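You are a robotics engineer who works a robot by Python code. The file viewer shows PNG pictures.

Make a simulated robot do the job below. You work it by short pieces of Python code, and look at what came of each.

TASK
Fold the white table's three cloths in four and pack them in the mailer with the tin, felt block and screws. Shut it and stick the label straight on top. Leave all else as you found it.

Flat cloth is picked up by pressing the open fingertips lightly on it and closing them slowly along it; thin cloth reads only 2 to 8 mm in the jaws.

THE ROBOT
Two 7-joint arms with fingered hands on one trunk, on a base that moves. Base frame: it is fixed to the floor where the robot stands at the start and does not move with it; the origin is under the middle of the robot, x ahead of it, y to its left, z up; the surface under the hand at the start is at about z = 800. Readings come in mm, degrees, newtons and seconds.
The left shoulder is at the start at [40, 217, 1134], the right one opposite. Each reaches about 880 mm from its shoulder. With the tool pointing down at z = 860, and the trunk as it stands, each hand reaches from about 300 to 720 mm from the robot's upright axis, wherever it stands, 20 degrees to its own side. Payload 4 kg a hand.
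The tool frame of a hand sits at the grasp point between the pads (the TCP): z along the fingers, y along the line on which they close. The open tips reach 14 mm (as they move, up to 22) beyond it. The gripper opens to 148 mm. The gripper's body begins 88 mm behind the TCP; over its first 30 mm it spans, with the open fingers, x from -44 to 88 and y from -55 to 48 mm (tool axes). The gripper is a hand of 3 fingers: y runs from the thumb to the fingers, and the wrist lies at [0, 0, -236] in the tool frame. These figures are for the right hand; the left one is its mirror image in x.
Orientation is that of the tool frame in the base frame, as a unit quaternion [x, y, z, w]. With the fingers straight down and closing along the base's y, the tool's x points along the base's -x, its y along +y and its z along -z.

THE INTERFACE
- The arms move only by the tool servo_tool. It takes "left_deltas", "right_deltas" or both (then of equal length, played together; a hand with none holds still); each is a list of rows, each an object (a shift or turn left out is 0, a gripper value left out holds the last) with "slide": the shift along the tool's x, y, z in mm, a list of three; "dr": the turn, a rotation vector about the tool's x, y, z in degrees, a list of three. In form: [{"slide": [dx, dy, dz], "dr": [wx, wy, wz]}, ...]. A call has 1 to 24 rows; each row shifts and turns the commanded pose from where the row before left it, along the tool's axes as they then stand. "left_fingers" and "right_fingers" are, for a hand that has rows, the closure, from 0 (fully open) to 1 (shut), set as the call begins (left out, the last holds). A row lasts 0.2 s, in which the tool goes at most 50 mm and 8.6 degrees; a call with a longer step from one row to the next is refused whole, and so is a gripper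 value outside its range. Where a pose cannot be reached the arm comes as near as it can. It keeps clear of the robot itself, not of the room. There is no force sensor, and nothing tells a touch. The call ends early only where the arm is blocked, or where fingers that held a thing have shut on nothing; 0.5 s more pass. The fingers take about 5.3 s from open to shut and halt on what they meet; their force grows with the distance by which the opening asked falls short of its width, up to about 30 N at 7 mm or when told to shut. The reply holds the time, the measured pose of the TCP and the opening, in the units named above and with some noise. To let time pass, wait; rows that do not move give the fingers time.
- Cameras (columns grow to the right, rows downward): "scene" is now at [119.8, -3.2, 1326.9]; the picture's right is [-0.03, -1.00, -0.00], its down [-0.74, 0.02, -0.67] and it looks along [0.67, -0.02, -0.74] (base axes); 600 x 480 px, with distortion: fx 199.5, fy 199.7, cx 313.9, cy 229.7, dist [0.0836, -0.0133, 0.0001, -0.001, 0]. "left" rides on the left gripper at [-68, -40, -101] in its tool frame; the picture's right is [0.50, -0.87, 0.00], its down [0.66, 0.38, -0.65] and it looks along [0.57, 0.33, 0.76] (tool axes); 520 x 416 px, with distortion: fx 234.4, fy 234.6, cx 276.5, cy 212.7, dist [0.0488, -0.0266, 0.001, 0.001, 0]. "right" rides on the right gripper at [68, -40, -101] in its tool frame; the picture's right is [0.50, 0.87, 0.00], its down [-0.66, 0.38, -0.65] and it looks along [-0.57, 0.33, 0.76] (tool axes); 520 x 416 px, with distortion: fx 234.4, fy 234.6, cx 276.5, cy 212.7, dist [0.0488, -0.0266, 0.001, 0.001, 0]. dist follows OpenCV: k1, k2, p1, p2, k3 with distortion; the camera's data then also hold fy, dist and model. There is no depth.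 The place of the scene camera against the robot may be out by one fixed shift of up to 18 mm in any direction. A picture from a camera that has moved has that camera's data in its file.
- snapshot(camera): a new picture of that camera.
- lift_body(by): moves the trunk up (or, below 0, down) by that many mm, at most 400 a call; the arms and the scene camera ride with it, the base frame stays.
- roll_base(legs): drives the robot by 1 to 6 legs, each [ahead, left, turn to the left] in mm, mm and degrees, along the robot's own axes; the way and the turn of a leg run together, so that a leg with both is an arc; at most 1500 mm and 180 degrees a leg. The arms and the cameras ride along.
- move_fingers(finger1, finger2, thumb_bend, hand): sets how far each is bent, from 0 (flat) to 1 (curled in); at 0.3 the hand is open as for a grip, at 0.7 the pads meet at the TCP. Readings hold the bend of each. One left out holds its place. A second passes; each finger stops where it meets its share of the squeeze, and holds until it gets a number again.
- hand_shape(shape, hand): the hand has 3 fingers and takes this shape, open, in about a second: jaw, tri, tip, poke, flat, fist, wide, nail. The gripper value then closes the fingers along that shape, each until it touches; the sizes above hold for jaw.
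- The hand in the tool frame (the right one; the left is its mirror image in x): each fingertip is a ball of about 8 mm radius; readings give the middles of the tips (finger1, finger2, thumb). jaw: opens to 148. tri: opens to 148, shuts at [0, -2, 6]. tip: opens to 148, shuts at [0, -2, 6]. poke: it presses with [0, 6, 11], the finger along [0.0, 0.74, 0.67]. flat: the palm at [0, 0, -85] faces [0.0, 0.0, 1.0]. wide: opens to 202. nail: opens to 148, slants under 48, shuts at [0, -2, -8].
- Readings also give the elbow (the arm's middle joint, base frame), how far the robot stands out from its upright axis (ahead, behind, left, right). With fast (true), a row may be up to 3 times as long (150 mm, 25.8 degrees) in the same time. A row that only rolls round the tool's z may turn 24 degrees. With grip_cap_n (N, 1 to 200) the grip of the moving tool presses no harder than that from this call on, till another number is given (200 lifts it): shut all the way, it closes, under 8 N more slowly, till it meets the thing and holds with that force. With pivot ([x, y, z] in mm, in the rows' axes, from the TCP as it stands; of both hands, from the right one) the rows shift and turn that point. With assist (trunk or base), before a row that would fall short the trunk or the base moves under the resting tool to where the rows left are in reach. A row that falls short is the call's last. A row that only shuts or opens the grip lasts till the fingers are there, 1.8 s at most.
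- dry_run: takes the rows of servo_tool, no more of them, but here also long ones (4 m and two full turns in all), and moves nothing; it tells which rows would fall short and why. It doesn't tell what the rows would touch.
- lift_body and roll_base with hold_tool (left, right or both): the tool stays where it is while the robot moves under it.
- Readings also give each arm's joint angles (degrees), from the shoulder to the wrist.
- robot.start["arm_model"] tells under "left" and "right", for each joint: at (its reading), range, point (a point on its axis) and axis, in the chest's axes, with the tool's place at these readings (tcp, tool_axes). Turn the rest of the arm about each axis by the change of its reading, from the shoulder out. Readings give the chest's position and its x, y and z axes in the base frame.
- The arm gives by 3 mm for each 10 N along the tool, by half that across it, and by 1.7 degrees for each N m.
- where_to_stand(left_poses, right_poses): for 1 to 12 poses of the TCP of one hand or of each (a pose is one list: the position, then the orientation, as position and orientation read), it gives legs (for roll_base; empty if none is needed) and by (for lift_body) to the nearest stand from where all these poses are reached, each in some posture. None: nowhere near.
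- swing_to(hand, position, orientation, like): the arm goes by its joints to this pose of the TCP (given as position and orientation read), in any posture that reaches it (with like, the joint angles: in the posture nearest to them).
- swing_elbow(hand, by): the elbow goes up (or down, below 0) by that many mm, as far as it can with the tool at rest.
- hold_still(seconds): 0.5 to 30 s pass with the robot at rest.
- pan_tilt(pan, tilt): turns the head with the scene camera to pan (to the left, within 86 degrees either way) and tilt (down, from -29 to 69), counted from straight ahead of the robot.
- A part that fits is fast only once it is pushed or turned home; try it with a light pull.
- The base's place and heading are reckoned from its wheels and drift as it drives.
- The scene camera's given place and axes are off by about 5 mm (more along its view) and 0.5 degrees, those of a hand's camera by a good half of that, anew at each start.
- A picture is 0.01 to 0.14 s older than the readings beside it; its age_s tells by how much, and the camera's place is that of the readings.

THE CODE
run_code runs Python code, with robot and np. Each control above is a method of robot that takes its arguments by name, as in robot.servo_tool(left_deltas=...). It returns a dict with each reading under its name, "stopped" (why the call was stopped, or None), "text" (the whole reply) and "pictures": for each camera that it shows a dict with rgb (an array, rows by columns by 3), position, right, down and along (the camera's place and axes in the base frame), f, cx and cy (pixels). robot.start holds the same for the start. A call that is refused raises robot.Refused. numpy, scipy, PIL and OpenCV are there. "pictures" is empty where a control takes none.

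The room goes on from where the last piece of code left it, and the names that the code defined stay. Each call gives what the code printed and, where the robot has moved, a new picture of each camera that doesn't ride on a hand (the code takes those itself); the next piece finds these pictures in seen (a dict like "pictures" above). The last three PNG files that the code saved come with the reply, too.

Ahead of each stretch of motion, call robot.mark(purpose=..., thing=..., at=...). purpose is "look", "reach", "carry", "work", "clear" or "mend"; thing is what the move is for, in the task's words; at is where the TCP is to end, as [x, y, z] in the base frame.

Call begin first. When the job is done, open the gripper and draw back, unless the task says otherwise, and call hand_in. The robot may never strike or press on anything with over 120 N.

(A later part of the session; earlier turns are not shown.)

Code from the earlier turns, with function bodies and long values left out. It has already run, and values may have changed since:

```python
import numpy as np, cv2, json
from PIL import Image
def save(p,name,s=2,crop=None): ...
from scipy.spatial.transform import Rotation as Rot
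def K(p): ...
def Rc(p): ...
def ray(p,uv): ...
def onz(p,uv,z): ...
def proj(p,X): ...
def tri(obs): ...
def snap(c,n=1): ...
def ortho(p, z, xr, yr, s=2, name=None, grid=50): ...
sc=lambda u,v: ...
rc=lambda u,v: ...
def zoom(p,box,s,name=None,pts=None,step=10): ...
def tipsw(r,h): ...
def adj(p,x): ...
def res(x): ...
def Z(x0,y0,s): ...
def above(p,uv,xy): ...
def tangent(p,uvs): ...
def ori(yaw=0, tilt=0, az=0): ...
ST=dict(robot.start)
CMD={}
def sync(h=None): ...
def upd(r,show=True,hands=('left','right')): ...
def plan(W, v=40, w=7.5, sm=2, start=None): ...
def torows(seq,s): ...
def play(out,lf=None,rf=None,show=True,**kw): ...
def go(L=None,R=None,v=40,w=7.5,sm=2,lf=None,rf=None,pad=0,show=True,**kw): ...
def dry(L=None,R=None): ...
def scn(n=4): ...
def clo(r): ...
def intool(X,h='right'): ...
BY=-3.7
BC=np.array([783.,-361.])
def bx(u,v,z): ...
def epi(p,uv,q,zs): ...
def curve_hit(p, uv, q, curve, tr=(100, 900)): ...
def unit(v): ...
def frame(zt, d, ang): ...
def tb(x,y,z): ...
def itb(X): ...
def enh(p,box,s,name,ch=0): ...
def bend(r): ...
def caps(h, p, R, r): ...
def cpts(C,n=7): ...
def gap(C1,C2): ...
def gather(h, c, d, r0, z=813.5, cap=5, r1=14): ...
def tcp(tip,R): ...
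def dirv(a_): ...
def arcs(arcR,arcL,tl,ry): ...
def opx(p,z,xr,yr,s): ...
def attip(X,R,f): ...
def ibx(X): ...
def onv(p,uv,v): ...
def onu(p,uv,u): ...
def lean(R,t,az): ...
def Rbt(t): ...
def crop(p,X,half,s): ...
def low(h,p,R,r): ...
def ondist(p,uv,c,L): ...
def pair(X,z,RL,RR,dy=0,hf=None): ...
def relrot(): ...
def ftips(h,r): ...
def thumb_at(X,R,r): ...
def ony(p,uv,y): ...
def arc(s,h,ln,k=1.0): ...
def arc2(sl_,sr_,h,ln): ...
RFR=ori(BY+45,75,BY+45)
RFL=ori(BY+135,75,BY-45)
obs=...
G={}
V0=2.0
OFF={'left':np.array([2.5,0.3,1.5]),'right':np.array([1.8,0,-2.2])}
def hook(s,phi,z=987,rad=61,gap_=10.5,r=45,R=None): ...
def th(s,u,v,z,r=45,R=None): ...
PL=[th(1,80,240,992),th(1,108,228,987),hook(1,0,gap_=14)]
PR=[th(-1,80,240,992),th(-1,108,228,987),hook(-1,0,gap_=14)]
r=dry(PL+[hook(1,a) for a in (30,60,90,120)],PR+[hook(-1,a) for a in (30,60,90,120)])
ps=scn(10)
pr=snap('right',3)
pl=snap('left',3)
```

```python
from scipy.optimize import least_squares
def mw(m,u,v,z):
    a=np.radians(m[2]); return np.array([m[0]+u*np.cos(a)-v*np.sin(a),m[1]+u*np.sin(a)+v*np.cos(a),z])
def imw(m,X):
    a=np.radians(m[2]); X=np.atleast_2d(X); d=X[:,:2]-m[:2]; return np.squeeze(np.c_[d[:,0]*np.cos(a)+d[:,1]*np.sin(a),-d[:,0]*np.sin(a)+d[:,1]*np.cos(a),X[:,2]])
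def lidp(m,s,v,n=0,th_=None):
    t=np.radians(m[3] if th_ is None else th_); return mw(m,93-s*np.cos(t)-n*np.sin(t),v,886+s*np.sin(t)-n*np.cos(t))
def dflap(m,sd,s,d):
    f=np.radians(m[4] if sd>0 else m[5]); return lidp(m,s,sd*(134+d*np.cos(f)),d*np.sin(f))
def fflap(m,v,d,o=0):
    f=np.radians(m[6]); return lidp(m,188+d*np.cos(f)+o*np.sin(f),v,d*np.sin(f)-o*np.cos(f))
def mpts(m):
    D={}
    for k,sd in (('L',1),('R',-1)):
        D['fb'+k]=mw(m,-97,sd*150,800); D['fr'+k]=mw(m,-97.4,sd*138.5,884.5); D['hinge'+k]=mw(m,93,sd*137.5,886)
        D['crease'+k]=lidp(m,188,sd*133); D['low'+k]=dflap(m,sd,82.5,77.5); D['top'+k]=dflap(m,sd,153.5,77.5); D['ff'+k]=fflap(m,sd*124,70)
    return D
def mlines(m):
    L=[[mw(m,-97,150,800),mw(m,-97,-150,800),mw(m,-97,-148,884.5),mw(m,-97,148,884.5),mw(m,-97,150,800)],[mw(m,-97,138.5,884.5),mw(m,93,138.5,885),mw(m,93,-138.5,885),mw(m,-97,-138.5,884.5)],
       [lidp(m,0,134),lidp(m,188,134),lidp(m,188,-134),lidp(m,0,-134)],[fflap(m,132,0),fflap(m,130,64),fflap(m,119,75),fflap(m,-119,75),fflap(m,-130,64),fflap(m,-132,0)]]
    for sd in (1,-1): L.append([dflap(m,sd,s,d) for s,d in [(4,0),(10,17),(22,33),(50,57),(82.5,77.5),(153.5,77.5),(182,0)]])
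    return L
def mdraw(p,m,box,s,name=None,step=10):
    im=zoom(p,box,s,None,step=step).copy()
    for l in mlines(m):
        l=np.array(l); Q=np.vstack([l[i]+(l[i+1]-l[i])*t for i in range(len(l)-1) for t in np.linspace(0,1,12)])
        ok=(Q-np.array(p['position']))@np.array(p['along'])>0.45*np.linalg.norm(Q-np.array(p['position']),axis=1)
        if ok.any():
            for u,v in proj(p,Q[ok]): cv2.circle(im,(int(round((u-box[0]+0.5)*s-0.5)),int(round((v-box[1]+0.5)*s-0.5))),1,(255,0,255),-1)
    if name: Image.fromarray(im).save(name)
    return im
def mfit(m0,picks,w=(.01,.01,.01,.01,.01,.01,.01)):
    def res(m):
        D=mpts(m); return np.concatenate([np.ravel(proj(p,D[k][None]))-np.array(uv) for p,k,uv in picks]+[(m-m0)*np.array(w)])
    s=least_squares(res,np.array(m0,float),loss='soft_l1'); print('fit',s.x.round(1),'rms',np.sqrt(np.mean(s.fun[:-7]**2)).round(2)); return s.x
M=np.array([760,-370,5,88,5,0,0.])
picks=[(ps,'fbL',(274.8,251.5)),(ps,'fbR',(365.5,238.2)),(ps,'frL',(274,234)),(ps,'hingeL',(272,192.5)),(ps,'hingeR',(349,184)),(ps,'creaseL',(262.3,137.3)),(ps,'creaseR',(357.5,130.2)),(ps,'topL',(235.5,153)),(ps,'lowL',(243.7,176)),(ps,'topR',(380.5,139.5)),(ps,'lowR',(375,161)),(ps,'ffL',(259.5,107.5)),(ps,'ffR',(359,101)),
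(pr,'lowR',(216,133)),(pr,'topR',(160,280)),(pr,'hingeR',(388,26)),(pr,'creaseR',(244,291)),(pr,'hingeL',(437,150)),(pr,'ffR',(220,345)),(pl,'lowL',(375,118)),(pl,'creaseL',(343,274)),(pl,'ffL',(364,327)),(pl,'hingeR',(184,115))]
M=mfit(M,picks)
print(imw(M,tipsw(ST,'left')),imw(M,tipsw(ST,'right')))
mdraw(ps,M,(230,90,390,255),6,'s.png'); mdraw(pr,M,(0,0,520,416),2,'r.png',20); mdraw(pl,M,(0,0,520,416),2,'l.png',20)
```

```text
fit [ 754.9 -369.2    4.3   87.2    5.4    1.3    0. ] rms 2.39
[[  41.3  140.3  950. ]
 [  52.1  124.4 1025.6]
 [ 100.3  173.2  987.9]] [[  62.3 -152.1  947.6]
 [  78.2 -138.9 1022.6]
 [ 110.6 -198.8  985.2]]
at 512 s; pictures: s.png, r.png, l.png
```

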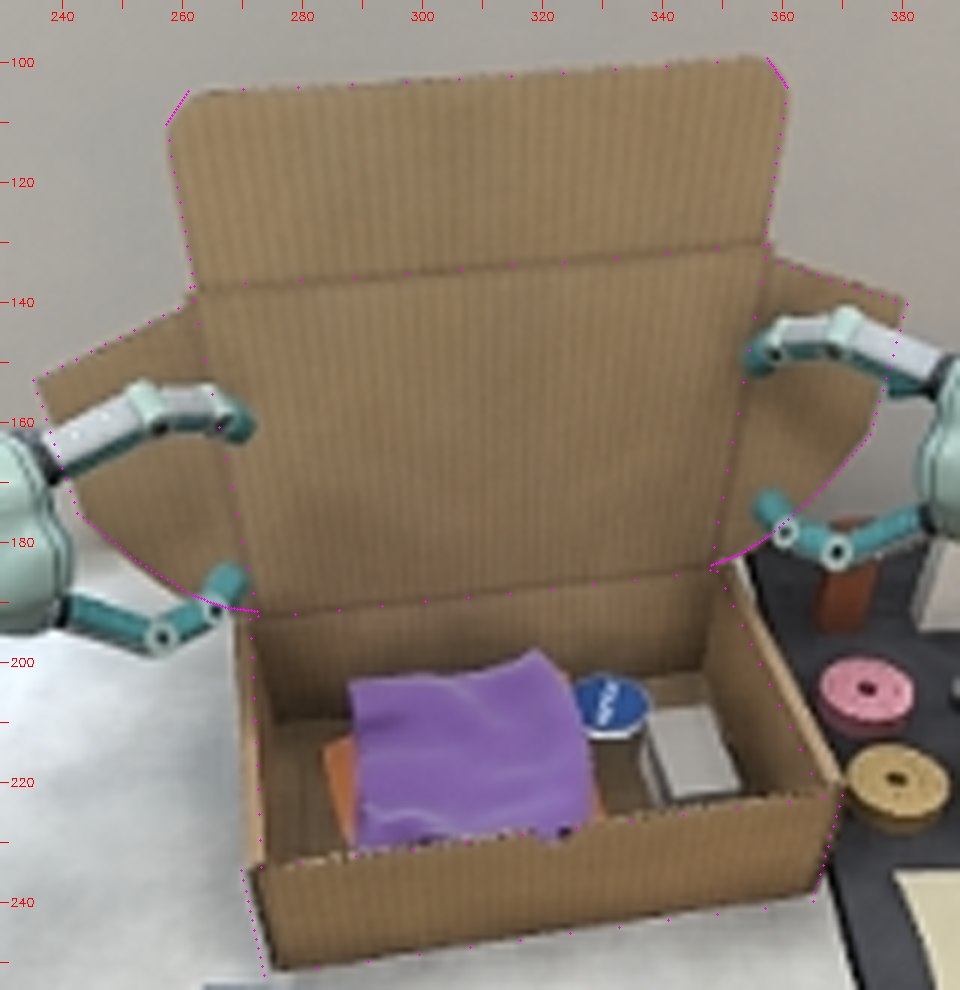

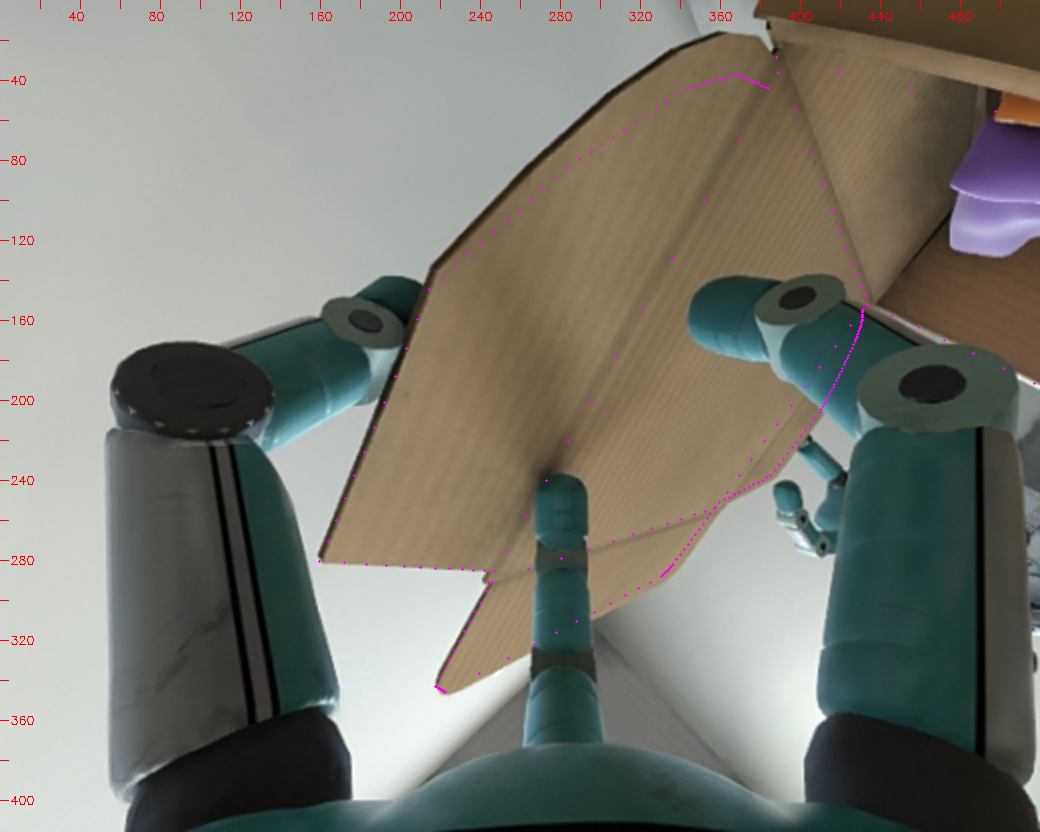

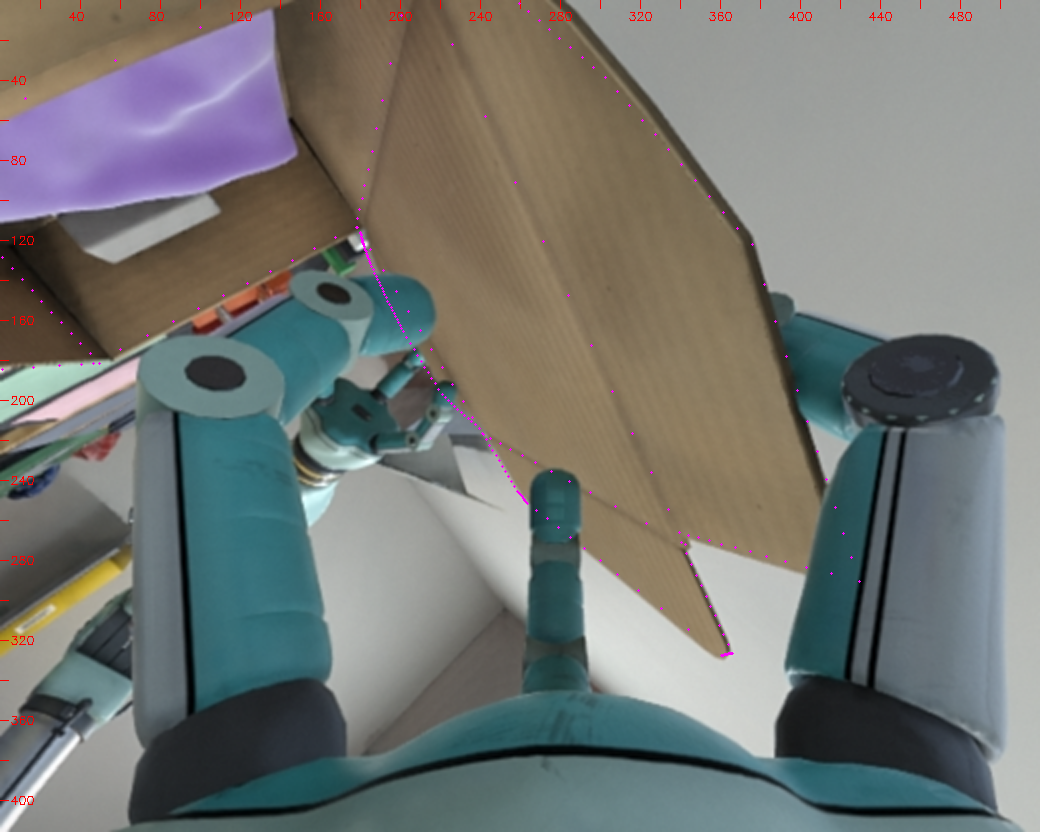

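```python
def hR(sd,al,tau=88,m=None):
    m=M if m is None else m
    az=m[2]+sd*al            # al<0: pointing inward
    return ori(az+(180 if sd>0 else 0),tau,az)
def hp(sd,al,u,v,z=997,tau=88,r=45,by='thumb',m=None):
    m=M if m is None else m; R=hR(sd,al,tau,m); f=[0,-r,6] if by=='thumb' else [0,r/2,6]
    return (attip(mw(m,u,sd*v,z),R,f)+OFF['left' if sd>0 else 'right'],R)
def contact(sd,pose,r=45,u0=90):
    h='left' if sd>0 else 'right'; cs=caps(h,pose[0]-OFF[h],pose[1],r)[6:9]
    for ph in np.arange(0,150,0.5):
        a=np.radians(ph); Q=np.c_[u0-np.linspace(10,77,30)*np.sin(a),136+np.linspace(10,77,30)*np.cos(a)]
        nrm=np.array([np.cos(a),np.sin(a)]); ok=True; best=(99,None)
        for i,(p,q,rad) in enumerate(cs):
            p=imw(M,p)[:2]*[1,sd]; q=imw(M,q)[:2]*[1,sd]
            for t in np.linspace(0,1,20):
                c=p+(q-p)*t; d=np.linalg.norm(Q-c,axis=1); j=d.argmin(); rho=(c-[u0,136])@np.array([-np.sin(a),np.cos(a)])
                g=d[j]-rad-1
                if rho<77 and (c-[u0,136])@nrm<0: g=-5
                if g<best[0]: best=(g,(i,round(t,2),round(10+j*67/29)))
        if best[0]>=0: return ph,best[1]
W=[(-38,66,139,80),(-25,78,137,85),(-12,80.5,132,88),(0,81,128,88)]
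for al,u,v,tau in W:
    ps_=hp(1,al,u,v,tau=tau,by='pair'); print(al,contact(1,ps_),imw(M,ps_[0]+ps_[1].apply([0,-45,6])-OFF['left']).round())
for al,u,v in [(0,73,184),(0,65,172),(-2,59,160),(-6,53,150),(-10,47,140),(-13,45,131)]:
    print(al,u,v,contact(1,hp(1,al,u,v)))
PL=[hp(1,al,u,v,tau=tau,by='pair') for al,u,v,tau in W]; PR=[hp(-1,al,u,v,tau=tau,by='pair') for al,u,v,tau in [(-32,73,143,80)]+W[1:]]
r=dry(PL+[hp(1,-2,59,160),hp(1,-13,45,131)],PR+[hp(-1,-2,59,160),hp(-1,-13,45,131)]); print(r['text'][:500])
```

```text
-38 (np.float64(0.5), (1, np.float64(0.68), 77)) [108. 192. 997.]
-25 (np.float64(3.0), (1, np.float64(0.74), 77)) [107. 198. 997.]
-12 (np.float64(17.0), (1, np.float64(0.63), 77)) [ 95. 198. 997.]
0 (np.float64(31.5), (1, np.float64(0.53), 77)) [ 81. 196. 997.]
0 73 184 (np.float64(44.0), (1, np.float64(0.37), 77))
0 65 172 (np.float64(55.5), (1, np.float64(0.32), 77))
-2 59 160 (np.float64(66.5), (2, np.float64(1.0), 38))
-6 53 150 (np.float64(83.5), (2, np.float64(1.0), 38))
-10 47 140 (np.float64(97.5), (2, np.float64(1.0), 42))
-13 45 131 (np.float64(108.5), (2, np.float64(1.0), 45))
left hand would fall short: row 2, 3, 4, 5, 6 (row 2: joint 5 at its end (1 is at the shoulder); short by 4.0 mm and 8.0 degrees; another posture of the arm reaches the last pose; with assist the robot looks for a place from which the rows are in reach)
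left fingertips at the last pose, as now bent (base frame): [[781.0, -299.0, 960.0], [784.0, -301.0, 1038.0], [793.0, -233.0, 999.0]]
right fingertips at the last pose, as now bent (base frame): [[791.0, -432.0, 956.0], [793.0, -430.0, 1034.0], [812.0, -495.0, 995.0]]
left hand would fall short: row 2, 3, 4, 5, 6 (row 2: joint 5 at its end (1 is at the shoulder); short by 4.0 mm and 8.0 degrees; another posture of the arm reaches the last pose; with assist the robot looks for a place from which the rows are in reach)
left fingertips at the last pose, as now bent (base frame): [[781.0, -299.0, 960.0], [784.0, -301.0, 1038.0], [793.0, -233.0, 999.0]]
right fingertips at the last pose, as now bent (base frame): [[791.0, -432.0, 956.0], [793.0, -430.0, 1034.0], [
at 512 s; pictures: scene
```

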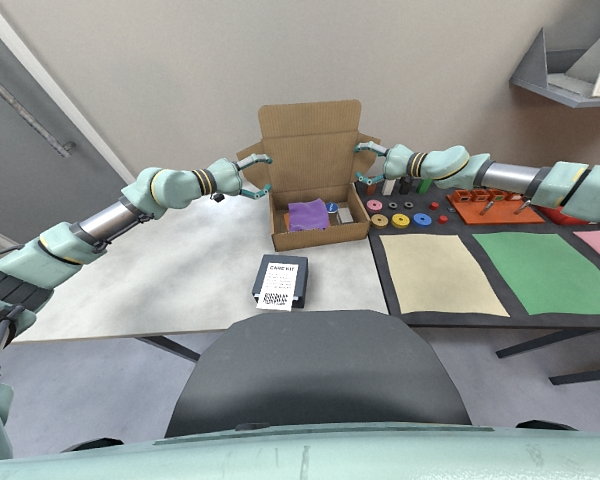

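```python
def hu(sd,al,u,v,z=1045,tau=72,r=45):
    R=hR(sd,al,tau); h='left' if sd>0 else 'right'; F=ftips(h,r)[:2]; f=F[np.argmax(R.apply(F)[:,2])]
    return (attip(mw(M,u,sd*v,z),R,f)+OFF[h],R)
def contact(sd,pose,r=45,u0=90):
    h='left' if sd>0 else 'right'; cs=caps(h,pose[0]-OFF[h],pose[1],r)[6:9]
    for ph in np.arange(0,150,0.5):
        a=np.radians(ph); rr_=np.linspace(10,77,30); Q=np.c_[u0-rr_*np.sin(a),136+rr_*np.cos(a)]; nrm=np.array([np.cos(a),np.sin(a)]); best=(99,None)
        for i,(p,q,rad) in enumerate(cs):
            p=imw(M,p); q=imw(M,q)
            for t in np.linspace(0,1,20):
                c3=p+(q-p)*t; c=c3[:2]*[1,sd]; d=np.linalg.norm(Q-c,axis=1); j=d.argmin(); rho=(c-[u0,136])@np.array([-np.sin(a),np.cos(a)])
                g=d[j]-rad-1
                if rho<77 and (c-[u0,136])@nrm<0: g=-5
                if g<best[0]: best=(g,(i,float(round(t,2)),round(rr_[j]),round(c3[2])))
        if best[0]>=0: return float(ph),best[1]
for tau in (72,65):
    print('tau',tau)
    W=[(-40,78,136,1035),(-29,81,132,1040),(-18,81,129,1042),(-8,81,126,1042)]
    for al,u,v,z in W:
        ps_=hu(1,al,u,v,z,tau); print(al,contact(1,ps_),imw(M,ps_[0]+ps_[1].apply([0,-45,6])-OFF['left']).round())
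    W2=[(-8,68,182),(-8,62,170),(-10,56,159),(-13,50,149),(-16,46,139),(-19,44,130)]
    for al,u,v in W2: print(al,u,v,contact(1,hp(1,al,u,v,1005,tau)))
    PL=[hu(1,al,u,v,z,tau) for al,u,v,z in W]+[hp(1,al,u,v,1005,tau) for al,u,v in W2]; PR=[hu(-1,al,u,v,z,tau) for al,u,v,z in W[1:2]+W[1:]]+[hp(-1,al,u,v,1005,tau) for al,u,v in W2]
    r=dry(PL,PR); print(r['text'][:260])
```

```text
tau 72
-40 (0.0, (1, 0.63, 77, 1006)) [112. 195. 998.]
-29 (4.0, (1, 0.74, 77, 1010)) [ 103.  197. 1003.]
-18 (17.0, (1, 0.68, 77, 1013)) [  90.  197. 1005.]
-8 (29.0, (1, 0.68, 77, 1013)) [  78.  195. 1005.]
-8 68 182 (42.5, (1, 0.53, 77, 1014))
-8 62 170 (53.5, (1, 0.37, 77, 1016))
-10 56 159 (69.5, (2, 1.0, 40, 1005))
-13 50 149 (85.0, (2, 1.0, 40, 1005))
-16 46 139 (99.0, (2, 1.0, 42, 1005))
-19 44 130 (109.5, (2, 1.0, 45, 1005))
left hand would fall short: row 2, 3, 4, 5, 6, 7, 8, 9, 10 (row 2: joint 5 at its end (1 is at the shoulder); short by 3.0 mm and 4.0 degrees; another posture of the arm reaches the last pose; with assist the robot looks for a place from which the rows are in reach)
left fingertips at the last pose, as now bent (base frame): [[763.0, -296.0, 970.0], [786.0, -303.0, 1044.0], [792.0, -234.0, 1007.0]]
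right fingertips at the last pose, as now bent (base frame): [[773.0, -437.0, 966.0], [795.0, -427.0, 1040.0], [811.0, -494.0, 1003.0]]
left hand would fall short: row 2, 3, 4, 5, 6, 7, 8, 9, 10 (row 2: joint 5 at its end (1 is at the shoulder); short by 3.0 mm and 4.0 degrees; another posture of the arm reaches the last pose; with assist the robot looks for a place from which the rows are in 
tau 65
-40 (0.0, (1, 0.79, 77, 1009)) [ 109.  198. 1000.]
-29 (5.0, (1, 0.84, 77, 1013)) [  99.  199. 1005.]
-18 (17.5, (1, 0.79, 77, 1016)) [  86.  198. 1007.]
-8 (29.5, (1, 0.74, 77, 1016)) [  74.  195. 1007.]
-8 68 182 (42.5, (1, 0.47, 77, 1018))
-8 62 170 (53.0, (1, 0.32, 77, 1020))
-10 56 159 (69.5, (2, 1.0, 40, 1005))
-13 50 149 (85.0, (2, 1.0, 40, 1005))
-16 46 139 (99.0, (2, 1.0, 42, 1005))
-19 44 130 (109.5, (2, 1.0, 45, 1005))
left hand would fall short: row 3, 4, 5, 6, 7, 8, 9, 10 (row 3: joint 5 at its end (1 is at the shoulder); short by 8.0 mm and 12.0 degrees; another posture of the arm reaches the last pose; with assist the robot looks for a place from which the rows are in reach)
left fingertips at the last pose, as now bent (base frame): [[759.0, -295.0, 971.0], [790.0, -304.0, 1042.0], [792.0, -234.0, 1007.0]]
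right fingertips at the last pose, as now bent (base frame): [[769.0, -439.0, 968.0], [799.0, -425.0, 1039.0], [811.0, -494.0, 1003.0]]
left hand would fall short: row 3, 4, 5, 6, 7, 8, 9, 10 (row 3: joint 5 at its end (1 is at the shoulder); short by 8.0 mm and 12.0 degrees; another posture of the arm reaches the last pose; with assist the robot looks for a place from which the rows are in re
at 512 s; pictures: scene
```

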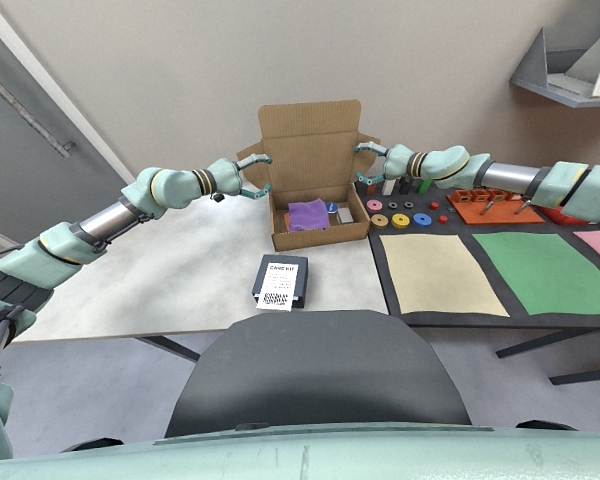

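```python
AM=robot.start['arm_model']
def fk(h,q):
    A=AM[h]; Rm=np.eye(3); t=np.zeros(3); pts=[]
    for i in range(7):
        a=np.array(A['axis'][i]); p=np.array(A['point'][i]); Ri=Rot.from_rotvec(a/np.linalg.norm(a)*np.radians(q[i]-A['at'][i])).as_matrix()
        pts.append(Rm@p+t); t=Rm@(p-Ri@p)+t; Rm=Rm@Ri
    Cx=np.array(ST['chest axes']).T; c=np.array(ST['chest position'])
    return c+Cx@(Rm@np.array(A['tcp'])+t), Cx@Rm@np.array(A['tool_axes']).T, [c+Cx@p for p in pts]
def ik(h,pose,q0,ez_):
    def res(q):
        p,Rm,pts=fk(h,q); return np.r_[p-pose[0],200*(Rot.from_matrix(Rm)*pose[1].inv()).as_rotvec(),0.1*(pts[3][2]-ez_)]
    s=least_squares(res,np.array(q0,float)); return s.x,np.abs(s.fun).max(),fk(h,s.x)[2][3]
q=ST['left_joint angles']; p,Rm,pts=fk('left',q); print(p,ST['left_position'],pts[3],ST['left_elbow'])
tau=68
W=[(-40,78,136,1035),(-29,81,132,1040),(-18,81,129,1042),(-8,81,126,1042)]
PL=[CMD['left']]+[hu(1,al,u,v,z,tau) for al,u,v,z in W]+[hp(1,al,u,v,1005,tau) for al,u,v in W2[::2]+W2[-1:]]
for ez_ in (1010,1080,1150,1200):
    q=ST['left_joint angles']; out=[]
    for P_ in PL:
        q,e,el=ik('left',P_,q,ez_); out.append((round(q[4]),round(q[5])))
    print(ez_,out,q.round(),el.round())
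```

```text
[ 800.1 -213.2  993.2] [804.5, -214.4, 989.6] [ 445.5  144.2 1008.8] [446.0, 144.0, 1009.0]
1010 [(-116, 30), (-145, 52), (-168, 66), (-186, 84), (-201, 103), (-203, 106), (-204, 108), (-200, 102), (-197, 99)] [  65.   31.  -66.  122. -197.   99.  125.] [ 522.   40. 1010.]
1080 [(-121, 12), (-147, 38), (-169, 57), (-184, 78), (-195, 98), (-196, 101), (-198, 103), (-195, 98), (-193, 94)] [  79.   34.  -84.  122. -193.   94.  142.] [ 535.   55. 1080.]
1150 [(-233, 9), (-160, 28), (-174, 50), (-183, 72), (-189, 92), (-191, 95), (-191, 97), (-190, 92), (-189, 88)] [  93.   33. -103.  122. -189.   88.  159.] [ 542.   51. 1150.]
1200 [(-256, 21), (-181, 24), (-181, 46), (-184, 69), (-186, 87), (-187, 90), (-188, 92), (-188, 88), (-187, 84)] [ 103.   30. -116.  122. -187.   84.  172.] [ 543.   36. 1200.]
at 512 s; pictures: none, as the robot has not moved
```

```python
robot.mark(purpose='reach',thing='mailer dust flaps',at=CMD['left'][0].round().tolist())
r=robot.swing_elbow(hand='left',by=170); upd(r,hands=['left']); 
old=dict(CMD); 
W=[(-40,78,136,1035),(-29,81,132,1040),(-18,81,129,1042),(-8,81,126,1042)]
PL=[hu(1,al,u,v,z,tau) for al,u,v,z in W]+[hp(1,al,u,v,1005,tau) for al,u,v in W2]; PR=[hu(-1,al,u,v,z,tau) for al,u,v,z in [(-33,79,136,1033)]+W[1:]]+[hp(-1,al,u,v,1005,tau) for al,u,v in W2]
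r=dry(PL,PR); print(r['text'][:260]); print(CMD['left'][0],ST['left_position'])
```

```text
t=513.5 left p=[804.2, -214.2, 990.2] err=[0.1 1.2 0.1] ang=0.4 w=74.5 bend=[0.5, 0.5, 0.5] q=[82.7, 54.4, -95.4, 103.6, -144.9, 7.7, 135.1] el=[462.0, 159.0, 1105.0]
left hand would fall short: row 3, 4, 5, 6, 7, 8, 9, 10 (row 3: joint 5 at its end (1 is at the shoulder); short by 9.0 mm and 14.0 degrees; another posture of the arm reaches the last pose; with assist the robot looks for a place from which the rows are in reach)
left fingertips at the last pose, as now bent (base frame): [[761.0, -295.0, 971.0], [789.0, -304.0, 1043.0], [792.0, -233.0, 1007.0]]
right fingertips at the last pose, as now bent (base frame): [[771.0, -439.0, 967.0], [798.0, -427.0, 1039.0], [811.0, -494.0, 1003.0]]
left hand would fall short: row 3, 4, 5, 6, 7, 8, 9, 10 (row 3: joint 5 at its end (1 is at the shoulder); short by 9.0 mm and 14.0 degrees; another posture of the arm reaches the last pose; with assist the robot looks for a place from which the rows are in re
[ 804.1 -215.4  990.1] [804.2, -214.2, 990.2]
at 513 s; pictures: scene
```

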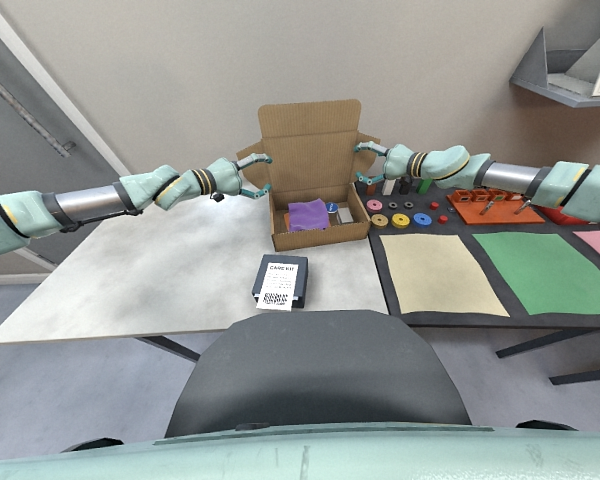

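```python
q0=np.array(ST['left_joint angles']); p0,R0,_=fk('left',q0); dp=np.array(ST['left_position'])-p0; dR=Rot.from_quat(ST['left_orientation'])*Rot.from_matrix(R0).inv()
print(dp,np.degrees(dR.as_rotvec()))
Tt=mw(M,108,186,992)
def res(q):
    p,Rm,pts=fk('left',q); R=dR*Rot.from_matrix(Rm); ty_=R.apply([0,1,0])
    return np.r_[p+dp+R.apply([0,-45,6])-Tt, 20*q[5], 200*ty_[2], 0.3*(pts[3][2]-1105), 0.05*(q[4]-q0[4])]
s=least_squares(res,q0); print(s.x.round(1),np.abs(s.fun).max())
p,Rm,_=fk('left',s.x); Ra=dR*Rot.from_matrix(Rm); print(p+dp,Ra.apply([0,0,1]),imw(M,p+dp+Ra.apply(ftips('left',45))).round())
Pa=(p+dp+[0,-1,0],Ra); print(contact(1,(Pa[0]+OFF['left'],Ra)))
r=dry([Pa],None); print(r['text'][:100])
if 'fall short' not in r['text']:
    go(L=[Pa],v=6,w=3)
```

```text
[ 4.4 -0.9 -3.4] [0.  0.2 0. ]
[  82.9   55.3  -97.   100.5 -144.9   -0.   138.3] 1.1368683772161603e-13
[ 810.6 -200.3  993.2] [ 0.6 -0.7 -0.2] [[  49.  153.  954.]
 [  58.  140. 1030.]
 [ 108.  186.  992.]]
(0.0, (1, 0.53, 77, 998))
every row is in reach
left fingertips at the last pose, as now bent (base frame): [[793.0, -212.0, 954.0], [802.0, -225.0, 1030.0], [850.0, -174.0, 992.0]]
every row is in reach
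left fingertips at the last pose, as now bent (base frame): [[793.0, -212.0, 9
t=514.8 left p=[810.5, -200.8, 993.3] err=[-0.1  0.5  0.1] ang=0.3 w=74.2 bend=[0.5, 0.5, 0.5] q=[82.4, 55.3, -96.1, 100.9, -142.4, 1.1, 135.0] el=[457.0, 163.0, 1103.0]
at 515 s; pictures: scene
```

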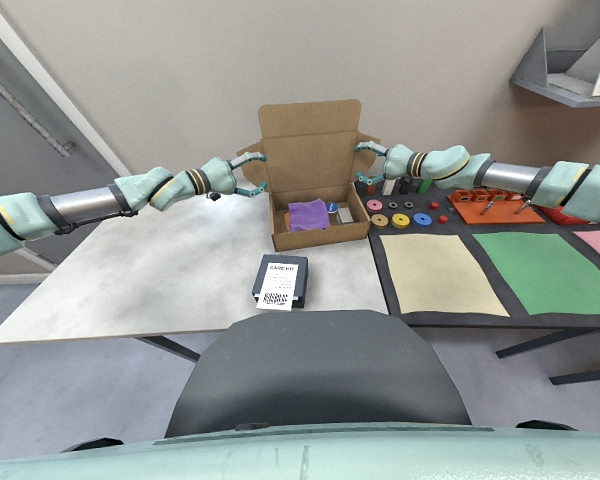

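```python
q0=np.array(ST['left_joint angles']); q1=q0.copy(); q1[4]=5; q1[5]=-1.3; q1[6]=q0[6]-(q1[4]-q0[4])
pa,Ra_,_=fk('left',q0)
for t in (0.25,0.5,0.75,1):
    pb,Rb__,_=fk('left',q0+(q1-q0)*t); print((pb-pa).round(1),np.degrees((Rot.from_matrix(Rb__)*Rot.from_matrix(Ra_).inv()).magnitude()).round(1))
Rt=Rot.from_matrix(Rb__)*Rot.from_matrix(Ra_).inv()*Rot.from_quat(ST['left_orientation']); pt=np.array(ST['left_position'])+(pb-pa)
if np.linalg.norm(pb-pa)<8:
    r=robot.swing_to(hand='left',position=pt.tolist(),orientation=Rt.as_quat().tolist(),like=q1.tolist()); upd(r,hands=['left'])
    CMD['left']=(pt,Rt); print(r['stopped'])
    r=dry(PL,PR); print(r['text'][:260])
    ps=scn(6); mdraw(ps,M,(200,90,420,255),5,'s.png')
```

```text
[-1.8 -1.8  1. ] 0.7
[-1.6 -2.1  3. ] 1.1
[ 0.1 -0.9  3.7] 1.3
[1.6 0.9 1.8] 1.3
t=518.6 left p=[812.1, -200.7, 994.7] err=[1.5 0.6 1.5] ang=1.5 w=74.2 bend=[0.5, 0.5, 0.5] q=[81.1, 55.3, -94.5, 100.8, -143.1, 1.3, 133.7] el=[457.0, 162.0, 1099.0]
None
left hand would fall short: row 3, 4, 5, 6, 7, 8, 9, 10 (row 3: joint 5 at its end (1 is at the shoulder); short by 9.0 mm and 14.0 degrees; another posture of the arm reaches the last pose; with assist the robot looks for a place from which the rows are in reach)
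left fingertips at the last pose, as now bent (base frame): [[760.0, -297.0, 970.0], [788.0, -305.0, 1043.0], [791.0, -236.0, 1007.0]]
right fingertips at the last pose, as now bent (base frame): [[771.0, -439.0, 967.0], [798.0, -427.0, 1039.0], [810.0, -495.0, 1004.0]]
left hand would fall short: row 3, 4, 5, 6, 7, 8, 9, 10 (row 3: joint 5 at its end (1 is at the shoulder); short by 9.0 mm and 14.0 degrees; another posture of the arm reaches the last pose; with assist the robot looks for a place from which the rows are in re
at 519 s; pictures: scene, s.png
```

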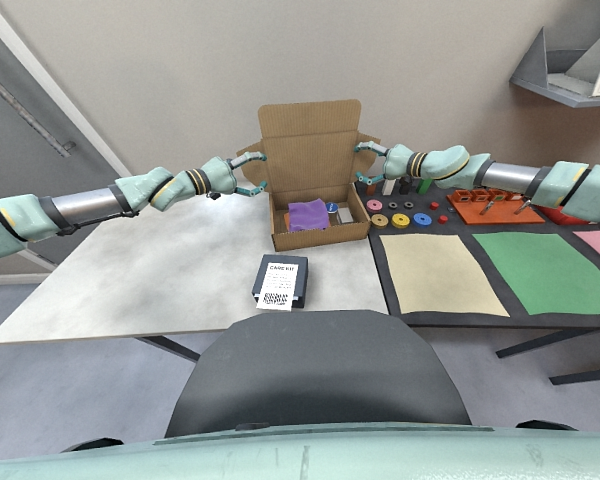

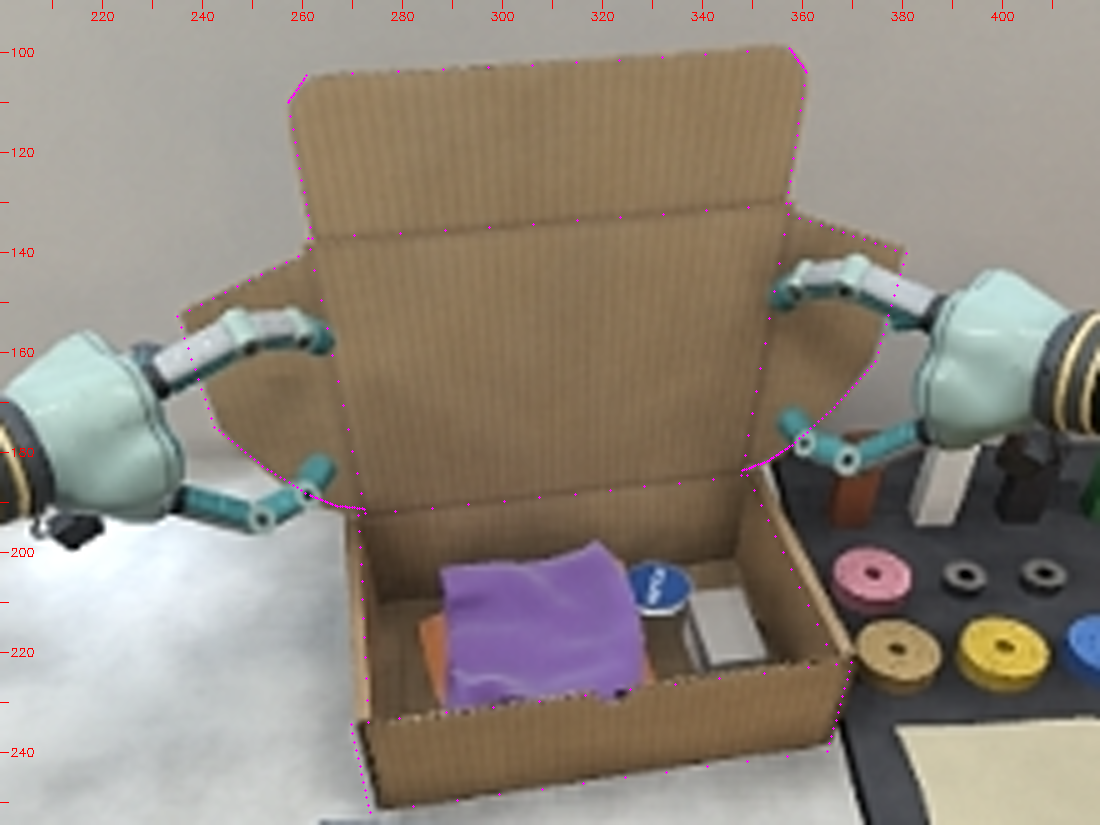

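```python
q0=np.array(ST['left_joint angles']); p0,R0,_=fk('left',q0); dp=np.array(ST['left_position'])-p0; dR=Rot.from_quat(ST['left_orientation'])*Rot.from_matrix(R0).inv()
def pose_for(j5,j6,Tt):
    def res(q):
        p,Rm,pts=fk('left',q); R=dR*Rot.from_matrix(Rm)
        return np.r_[p+dp+R.apply([0,-45,6])-Tt, 20*(q[5]-j6), 200*R.apply([0,1,0])[2], 0.3*(pts[3][2]-1099), 5*(q[4]-j5)]
    qi=q0.copy(); qi[6]-=j5-qi[4]; qi[4]=j5; qi[5]=j6
    s=least_squares(res,qi); p,Rm,_=fk('left',s.x); return (p+dp,dR*Rot.from_matrix(Rm))
Tt=mw(M,109,188,993)
for amp in (4,7):
    WG=[pose_for(a,b,Tt) for a,b in [(-110,amp*0.8),(-70,amp),(-30,amp),(-5,amp),(0,amp/2),(0,-3),(3,-10)]]
    out=plan({'left':WG+PL},6,2.5,0); print(amp,len(out['left']))
    print([contact(1,(p+OFF['left'],R))[0] for p,R in WG])
    rows=[]; pc,Rc_=CMD['left']
    for p,R in WG+PL:
        rows.append({'slide':Rc_.inv().apply(p-pc).tolist(),'dr':np.degrees((Rc_.inv()*R).as_rotvec()).tolist()}); pc,Rc_=p,R
    r=robot.dry_run(left_deltas=rows); print(r['text'][:300])
```

```text
4 36
[0.0, 0.0, 0.0, 0.0, 0.0, 0.0, 0.0]
every row is in reach
left fingertips at the last pose, as now bent (base frame): [[760.0, -297.0, 971.0], [788.0, -305.0, 1043.0], [791.0, -236.0, 1007.0]]
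7 38
[0.0, 0.0, 0.0, 0.0, 0.0, 0.0, 0.0]
every row is in reach
left fingertips at the last pose, as now bent (base frame): [[760.0, -297.0, 970.0], [788.0, -306.0, 1043.0], [791.0, -236.0, 1006.0]]
at 519 s; pictures: scene
```

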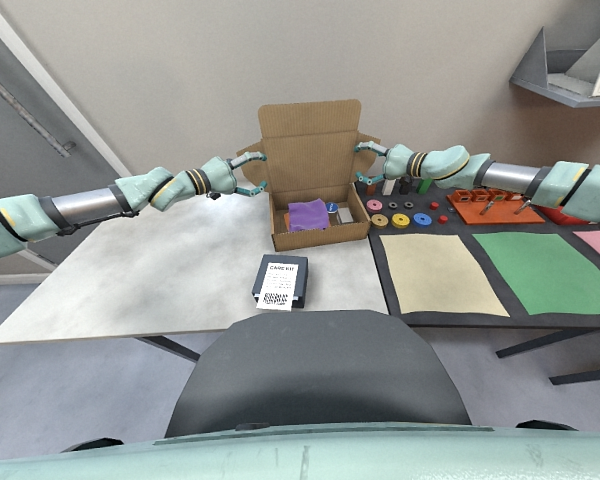

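```python
def rows_of(h,P):
    rows=[]; pc,Rc_=CMD[h]
    for p,R in P:
        rows.append({'slide':Rc_.inv().apply(p-pc).tolist(),'dr':np.degrees((Rc_.inv()*R).as_rotvec()).tolist()}); pc,Rc_=p,R
    return rows
for cand in ([(-80,3.5),(-15,4),(0,-2),(3,-9)],[(-110,3.2),(-70,4),(-30,4),(-5,4),(0,2),(0,-3),(3,-10)]):
    WG=[pose_for(a,b,Tt) for a,b in cand]
    r=robot.dry_run(left_deltas=rows_of('left',WG+PL)); print(len(cand),r['text'][:60])
    if 'fall short' not in r['text']: break
rows=rows_of('left',WG); print([(round(np.linalg.norm(x['slide']),1),round(np.linalg.norm(x['dr']),1)) for x in rows])
r=robot.servo_tool(left_deltas=rows); CMD['left']=WG[-1]; upd(r,hands=['left']); print(r['stopped'])
r=dry(PL,PR); print(r['text'][:100])
```

```text
4 every row is in reach
left fingertips at the last pose, as n
[(np.float64(2.1), np.float64(1.8)), (np.float64(1.1), np.float64(1.9)), (np.float64(2.2), np.float64(2.8)), (np.float64(2.6), np.float64(3.3))]
t=519.9 left p=[813.7, -201.3, 993.9] err=[ 0.3 -0.2 -0.3] ang=0.3 w=74.2 bend=[0.5, 0.5, 0.5] q=[71.5, 54.9, -81.2, 103.4, -143.4, 11.5, 126.6] el=[451.0, 161.0, 1069.0]
None
left hand would fall short: row 3, 4, 5, 6, 7, 8, 9, 10 (row 3: joint 5 at its end (1 is at the shoulder); short by 9.0 mm and 14.0 degrees; another posture of the arm reaches the last pose; with assist the robot looks for a place from which the rows are in reach)
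left fingertips at the last pose, as now bent (base frame): [[760.0, -297.0, 970.0], [788.0, -305.0, 1043.0], [791.0, -236.0, 1007.0]]
right fingertips at the last pose, as now bent (base frame): [[771.0, -439.0, 967.0], [798.0, -427.0, 1039.0], [810.0, -495.0, 1004.0]]
left hand would fall short: row 3, 4, 5, 6, 7, 8, 9, 10 (row 3: joint 5 at its end (1 is at the shou
at 520 s; pictures: scene
```

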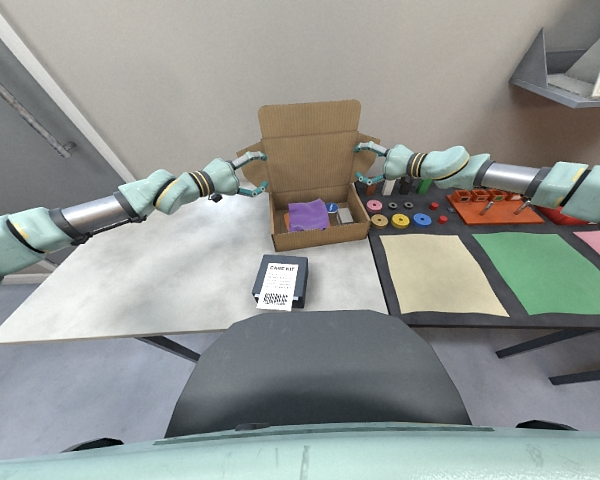

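```python
r=robot.dry_run(left_deltas=rows_of('left',PL)); print('left only',r['text'][:160])
r=robot.dry_run(left_deltas=rows_of('left',PL),right_deltas=rows_of('right',PR)); print('both',r['text'][:160])
out=plan({'left':PL},8,5,1); print(len(out['left'])); r=robot.dry_run(left_deltas=rows_of('left',out['left'][:24])); print('fine',r['text'][:160])
for al,ta in [(-8,50),(-8,40),(-18,55),(-18,45)]:
    P_=[hu(1,-35,78,136,1035,62),hu(1,al,81,126,1045,ta),hp(1,al,62,170,1005,ta),hp(1,al-5,44,130,1005,ta)]
    r=robot.dry_run(left_deltas=rows_of('left',P_)); print(al,ta,r['text'][:130].replace('\n',' '),[contact(1,x) for x in P_])
```

```text
left only left hand would fall short: row 3, 4, 5, 6, 7, 8, 9, 10 (row 3: joint 5 at its end (1 is at the shoulder); short by 9.0 mm and 14.0 degrees; another posture of 
both left hand would fall short: row 3, 4, 5, 6, 7, 8, 9, 10 (row 3: joint 5 at its end (1 is at the shoulder); short by 9.0 mm and 14.0 degrees; another posture of 
20
fine left hand would fall short: row 6, 7, 8, 9, 10, 11, 12, 13 (row 6: joint 5 at its end (1 is at the shoulder); short by 3.0 mm and 4.0 degrees; another posture o
-8 50 every row is in reach left fingertips at the last pose, as now bent (base frame): [[757.0, -299.0, 977.0], [806.0, -307.0, 1036.0] [(0.0, (2, 0.37, 77, 1005)), (31.0, (1, 0.95, 77, 1026)), (54.5, (0, 0.84, 77, 1040)), (109.5, (2, 1.0, 45, 1005))]
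-8 40 every row is in reach left fingertips at the last pose, as now bent (base frame): [[752.0, -298.0, 981.0], [811.0, -308.0, 1032.0] [(0.0, (2, 0.37, 77, 1005)), (34.0, (2, 1.0, 68, 1020)), (61.0, (0, 0.47, 77, 1061)), (109.5, (2, 1.0, 45, 1005))]
-18 55 every row is in reach left fingertips at the last pose, as now bent (base frame): [[749.0, -292.0, 974.0], [791.0, -308.0, 1038.0] [(0.0, (2, 0.37, 77, 1005)), (21.0, (1, 0.79, 77, 1025)), (52.0, (2, 1.0, 42, 1005)), (109.5, (2, 1.0, 45, 1005))]
-18 45 every row is in reach left fingertips at the last pose, as now bent (base frame): [[744.0, -291.0, 979.0], [796.0, -309.0, 1034.0] [(0.0, (2, 0.37, 77, 1005)), (21.5, (1, 0.89, 77, 1030)), (52.0, (2, 1.0, 42, 1005)), (109.5, (2, 1.0, 45, 1005))]
at 520 s; pictures: scene
```

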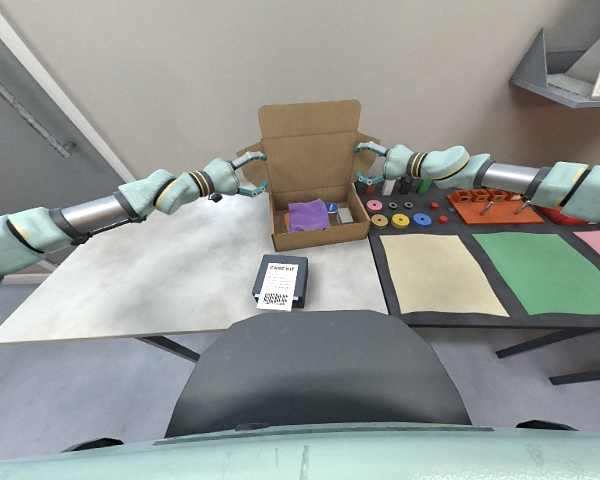

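```python
W=[(-38,77,137,1024,66),(-28,81,131,1022,56),(-18,81,128,1020,50),(-10,81,125,1019,48)]
W2=[(-10,61,181),(-10,57,169),(-11,54,158),(-13,50,149),(-16,46,139),(-19,44,130)]
PL=[hu(1,al,u,v,z,t) for al,u,v,z,t in W]; PR=[hu(-1,al,u,v,z,t) for al,u,v,z,t in [(-33,79,137,1022,64)]+W[1:]]
QL=[hp(1,al,u,v,990,48) for al,u,v in W2]; QR=[hp(-1,al,u,v,990,48) for al,u,v in W2]
q=ST['left_joint angles']
for x in PL+QL:
    q,e,el=ik('left',x,q,1040); print(contact(1,x),imw(M,x[0]+x[1].apply([0,-45,6])-OFF['left']).round(),q[4:6].round())
out=plan({'left':PL+QL,'right':PR+QR},9,5,1); print(len(out['left']))
r=robot.dry_run(left_deltas=rows_of('left',out['left'][:24]),right_deltas=rows_of('right',out['right'][:24])); print(r['text'][:200])
```

```text
(0.0, (1, 0.89, 77, 996)) [106. 200. 988.] [-149.   49.]
(7.5, (1, 0.89, 77, 1000)) [ 93. 201. 990.] [-160.   78.]
(20.0, (1, 0.95, 77, 1001)) [ 78. 200. 990.] [-172.  100.]
(30.0, (1, 0.89, 77, 1002)) [ 67. 196. 990.] [-182.  113.]
(43.5, (1, 0.53, 77, 1010)) [ 61. 181. 990.] [-184.  115.]
(57.0, (2, 1.0, 45, 990)) [ 57. 169. 990.] [-185.  117.]
(71.5, (2, 1.0, 40, 990)) [ 54. 158. 990.] [-185.  117.]
(85.0, (2, 1.0, 40, 990)) [ 50. 149. 990.] [-184.  116.]
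(99.0, (2, 1.0, 42, 990)) [ 46. 139. 990.] [-182.  114.]
(109.5, (2, 1.0, 45, 990)) [ 44. 130. 990.] [-179.  112.]
19
every row is in reach
left fingertips at the last pose, as now bent (base frame): [[749.0, -294.0, 962.0], [799.0, -308.0, 1020.0], [791.0, -236.0, 991.0]]
right fingertips at the last pose, as now be
at 520 s; pictures: scene
```

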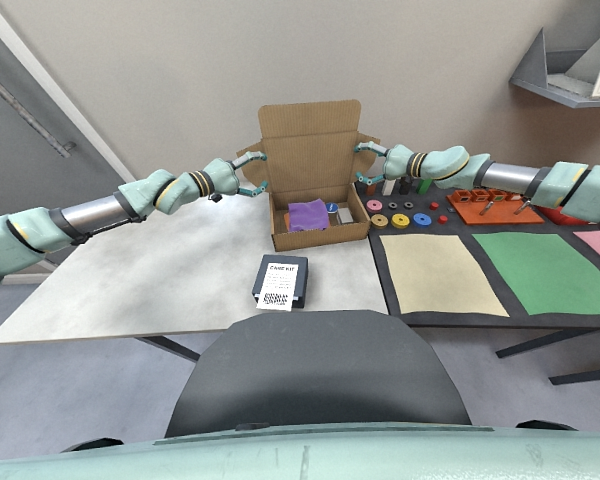

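```python
for ez_ in (1100,1200,1260,1300,1340):
    q=ST['left_joint angles']; o=[]
    for x in PL+QL[1::2]:
        q,e,el=ik('left',x,q,ez_); o.append(round(q[4]))
    print(ez_,o,q.round(),el.round())
out=plan({'left':PL,'right':PR},8,4.5,1)
r=robot.dry_run(left_deltas=rows_of('left',out['left']),right_deltas=rows_of('right',out['right'])); print(r['text'][:100])
if 'fall short' not in r['text']:
    robot.mark(purpose='work',thing='mailer dust flaps',at=PR[-1][0].round().tolist())
    go(L=PL,R=PR,v=8,w=4.5,sm=1)
    print(imw(M,tipsw(ST,'left')).round(),imw(M,tipsw(ST,'right')).round())
    ps=scn(6); pr=snap('right',2); pl=snap('left',2); M2=M.copy(); M2[3:6]=[88.5,30,30]
    mdraw(ps,M2,(200,70,420,255),5,'s.png'); mdraw(pr,M2,(0,0,520,416),2,'r.png',20); mdraw(pl,M2,(0,0,520,416),2,'l.png',20)
```

```text
1100 [-153, -155, -162, -169, -172, -172, -168] [  82.   30.  -76.  112. -168.   99.  127.] [ 547.   34. 1100.]
1200 [-177, -154, -152, -155, -156, -156, -154] [ 102.   30. -103.  112. -154.   79.  151.] [ 544.   34. 1200.]
1260 [-205, -159, -149, -148, -149, -149, -148] [ 114.   26. -119.  112. -148.   66.  166.] [ 535.   14. 1260.]
1300 [-223, -169, -149, -145, -145, -146, -146] [ 121.   22. -130.  112. -146.   57.  177.] [ 526.  -10. 1300.]
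1340 [-242, -238, -235, -231, -228, -229, -233] [ 138.  -36. -196.  112. -233.   41.  327.] [ 421. -328. 1340.]
every row is in reach
left fingertips at the last pose, as now bent (base frame): [[777.0, -233.0, 9
t=523.9 left p=[800.4, -212.5, 994.8] err=[-0.2  0.2 -0.8] ang=0.3 w=73.5 bend=[0.5, 0.5, 0.5] q=[91.0, 36.8, -87.9, 111.3, -163.1, 94.0, 138.3] el=[532.0, 70.0, 1144.0]
t=523.9 right p=[823.6, -518.4, 991.6] err=[ 0.7 -1.3 -0.3] ang=0.2 w=73.8 bend=[0.5, 0.5, 0.5] q=[102.1, 40.1, -105.5, 100.4, -138.1, 56.4, 134.5] el=[465.0, -769.0, 1192.0]
[[  32.  135.  961.]
 [  83.  126. 1020.]
 [  69.  195.  991.]] [[  32. -136.  959.]
 [  84. -127. 1017.]
 [  70. -198.  987.]]
at 524 s; pictures: scene, s.png, r.png, l.png
```

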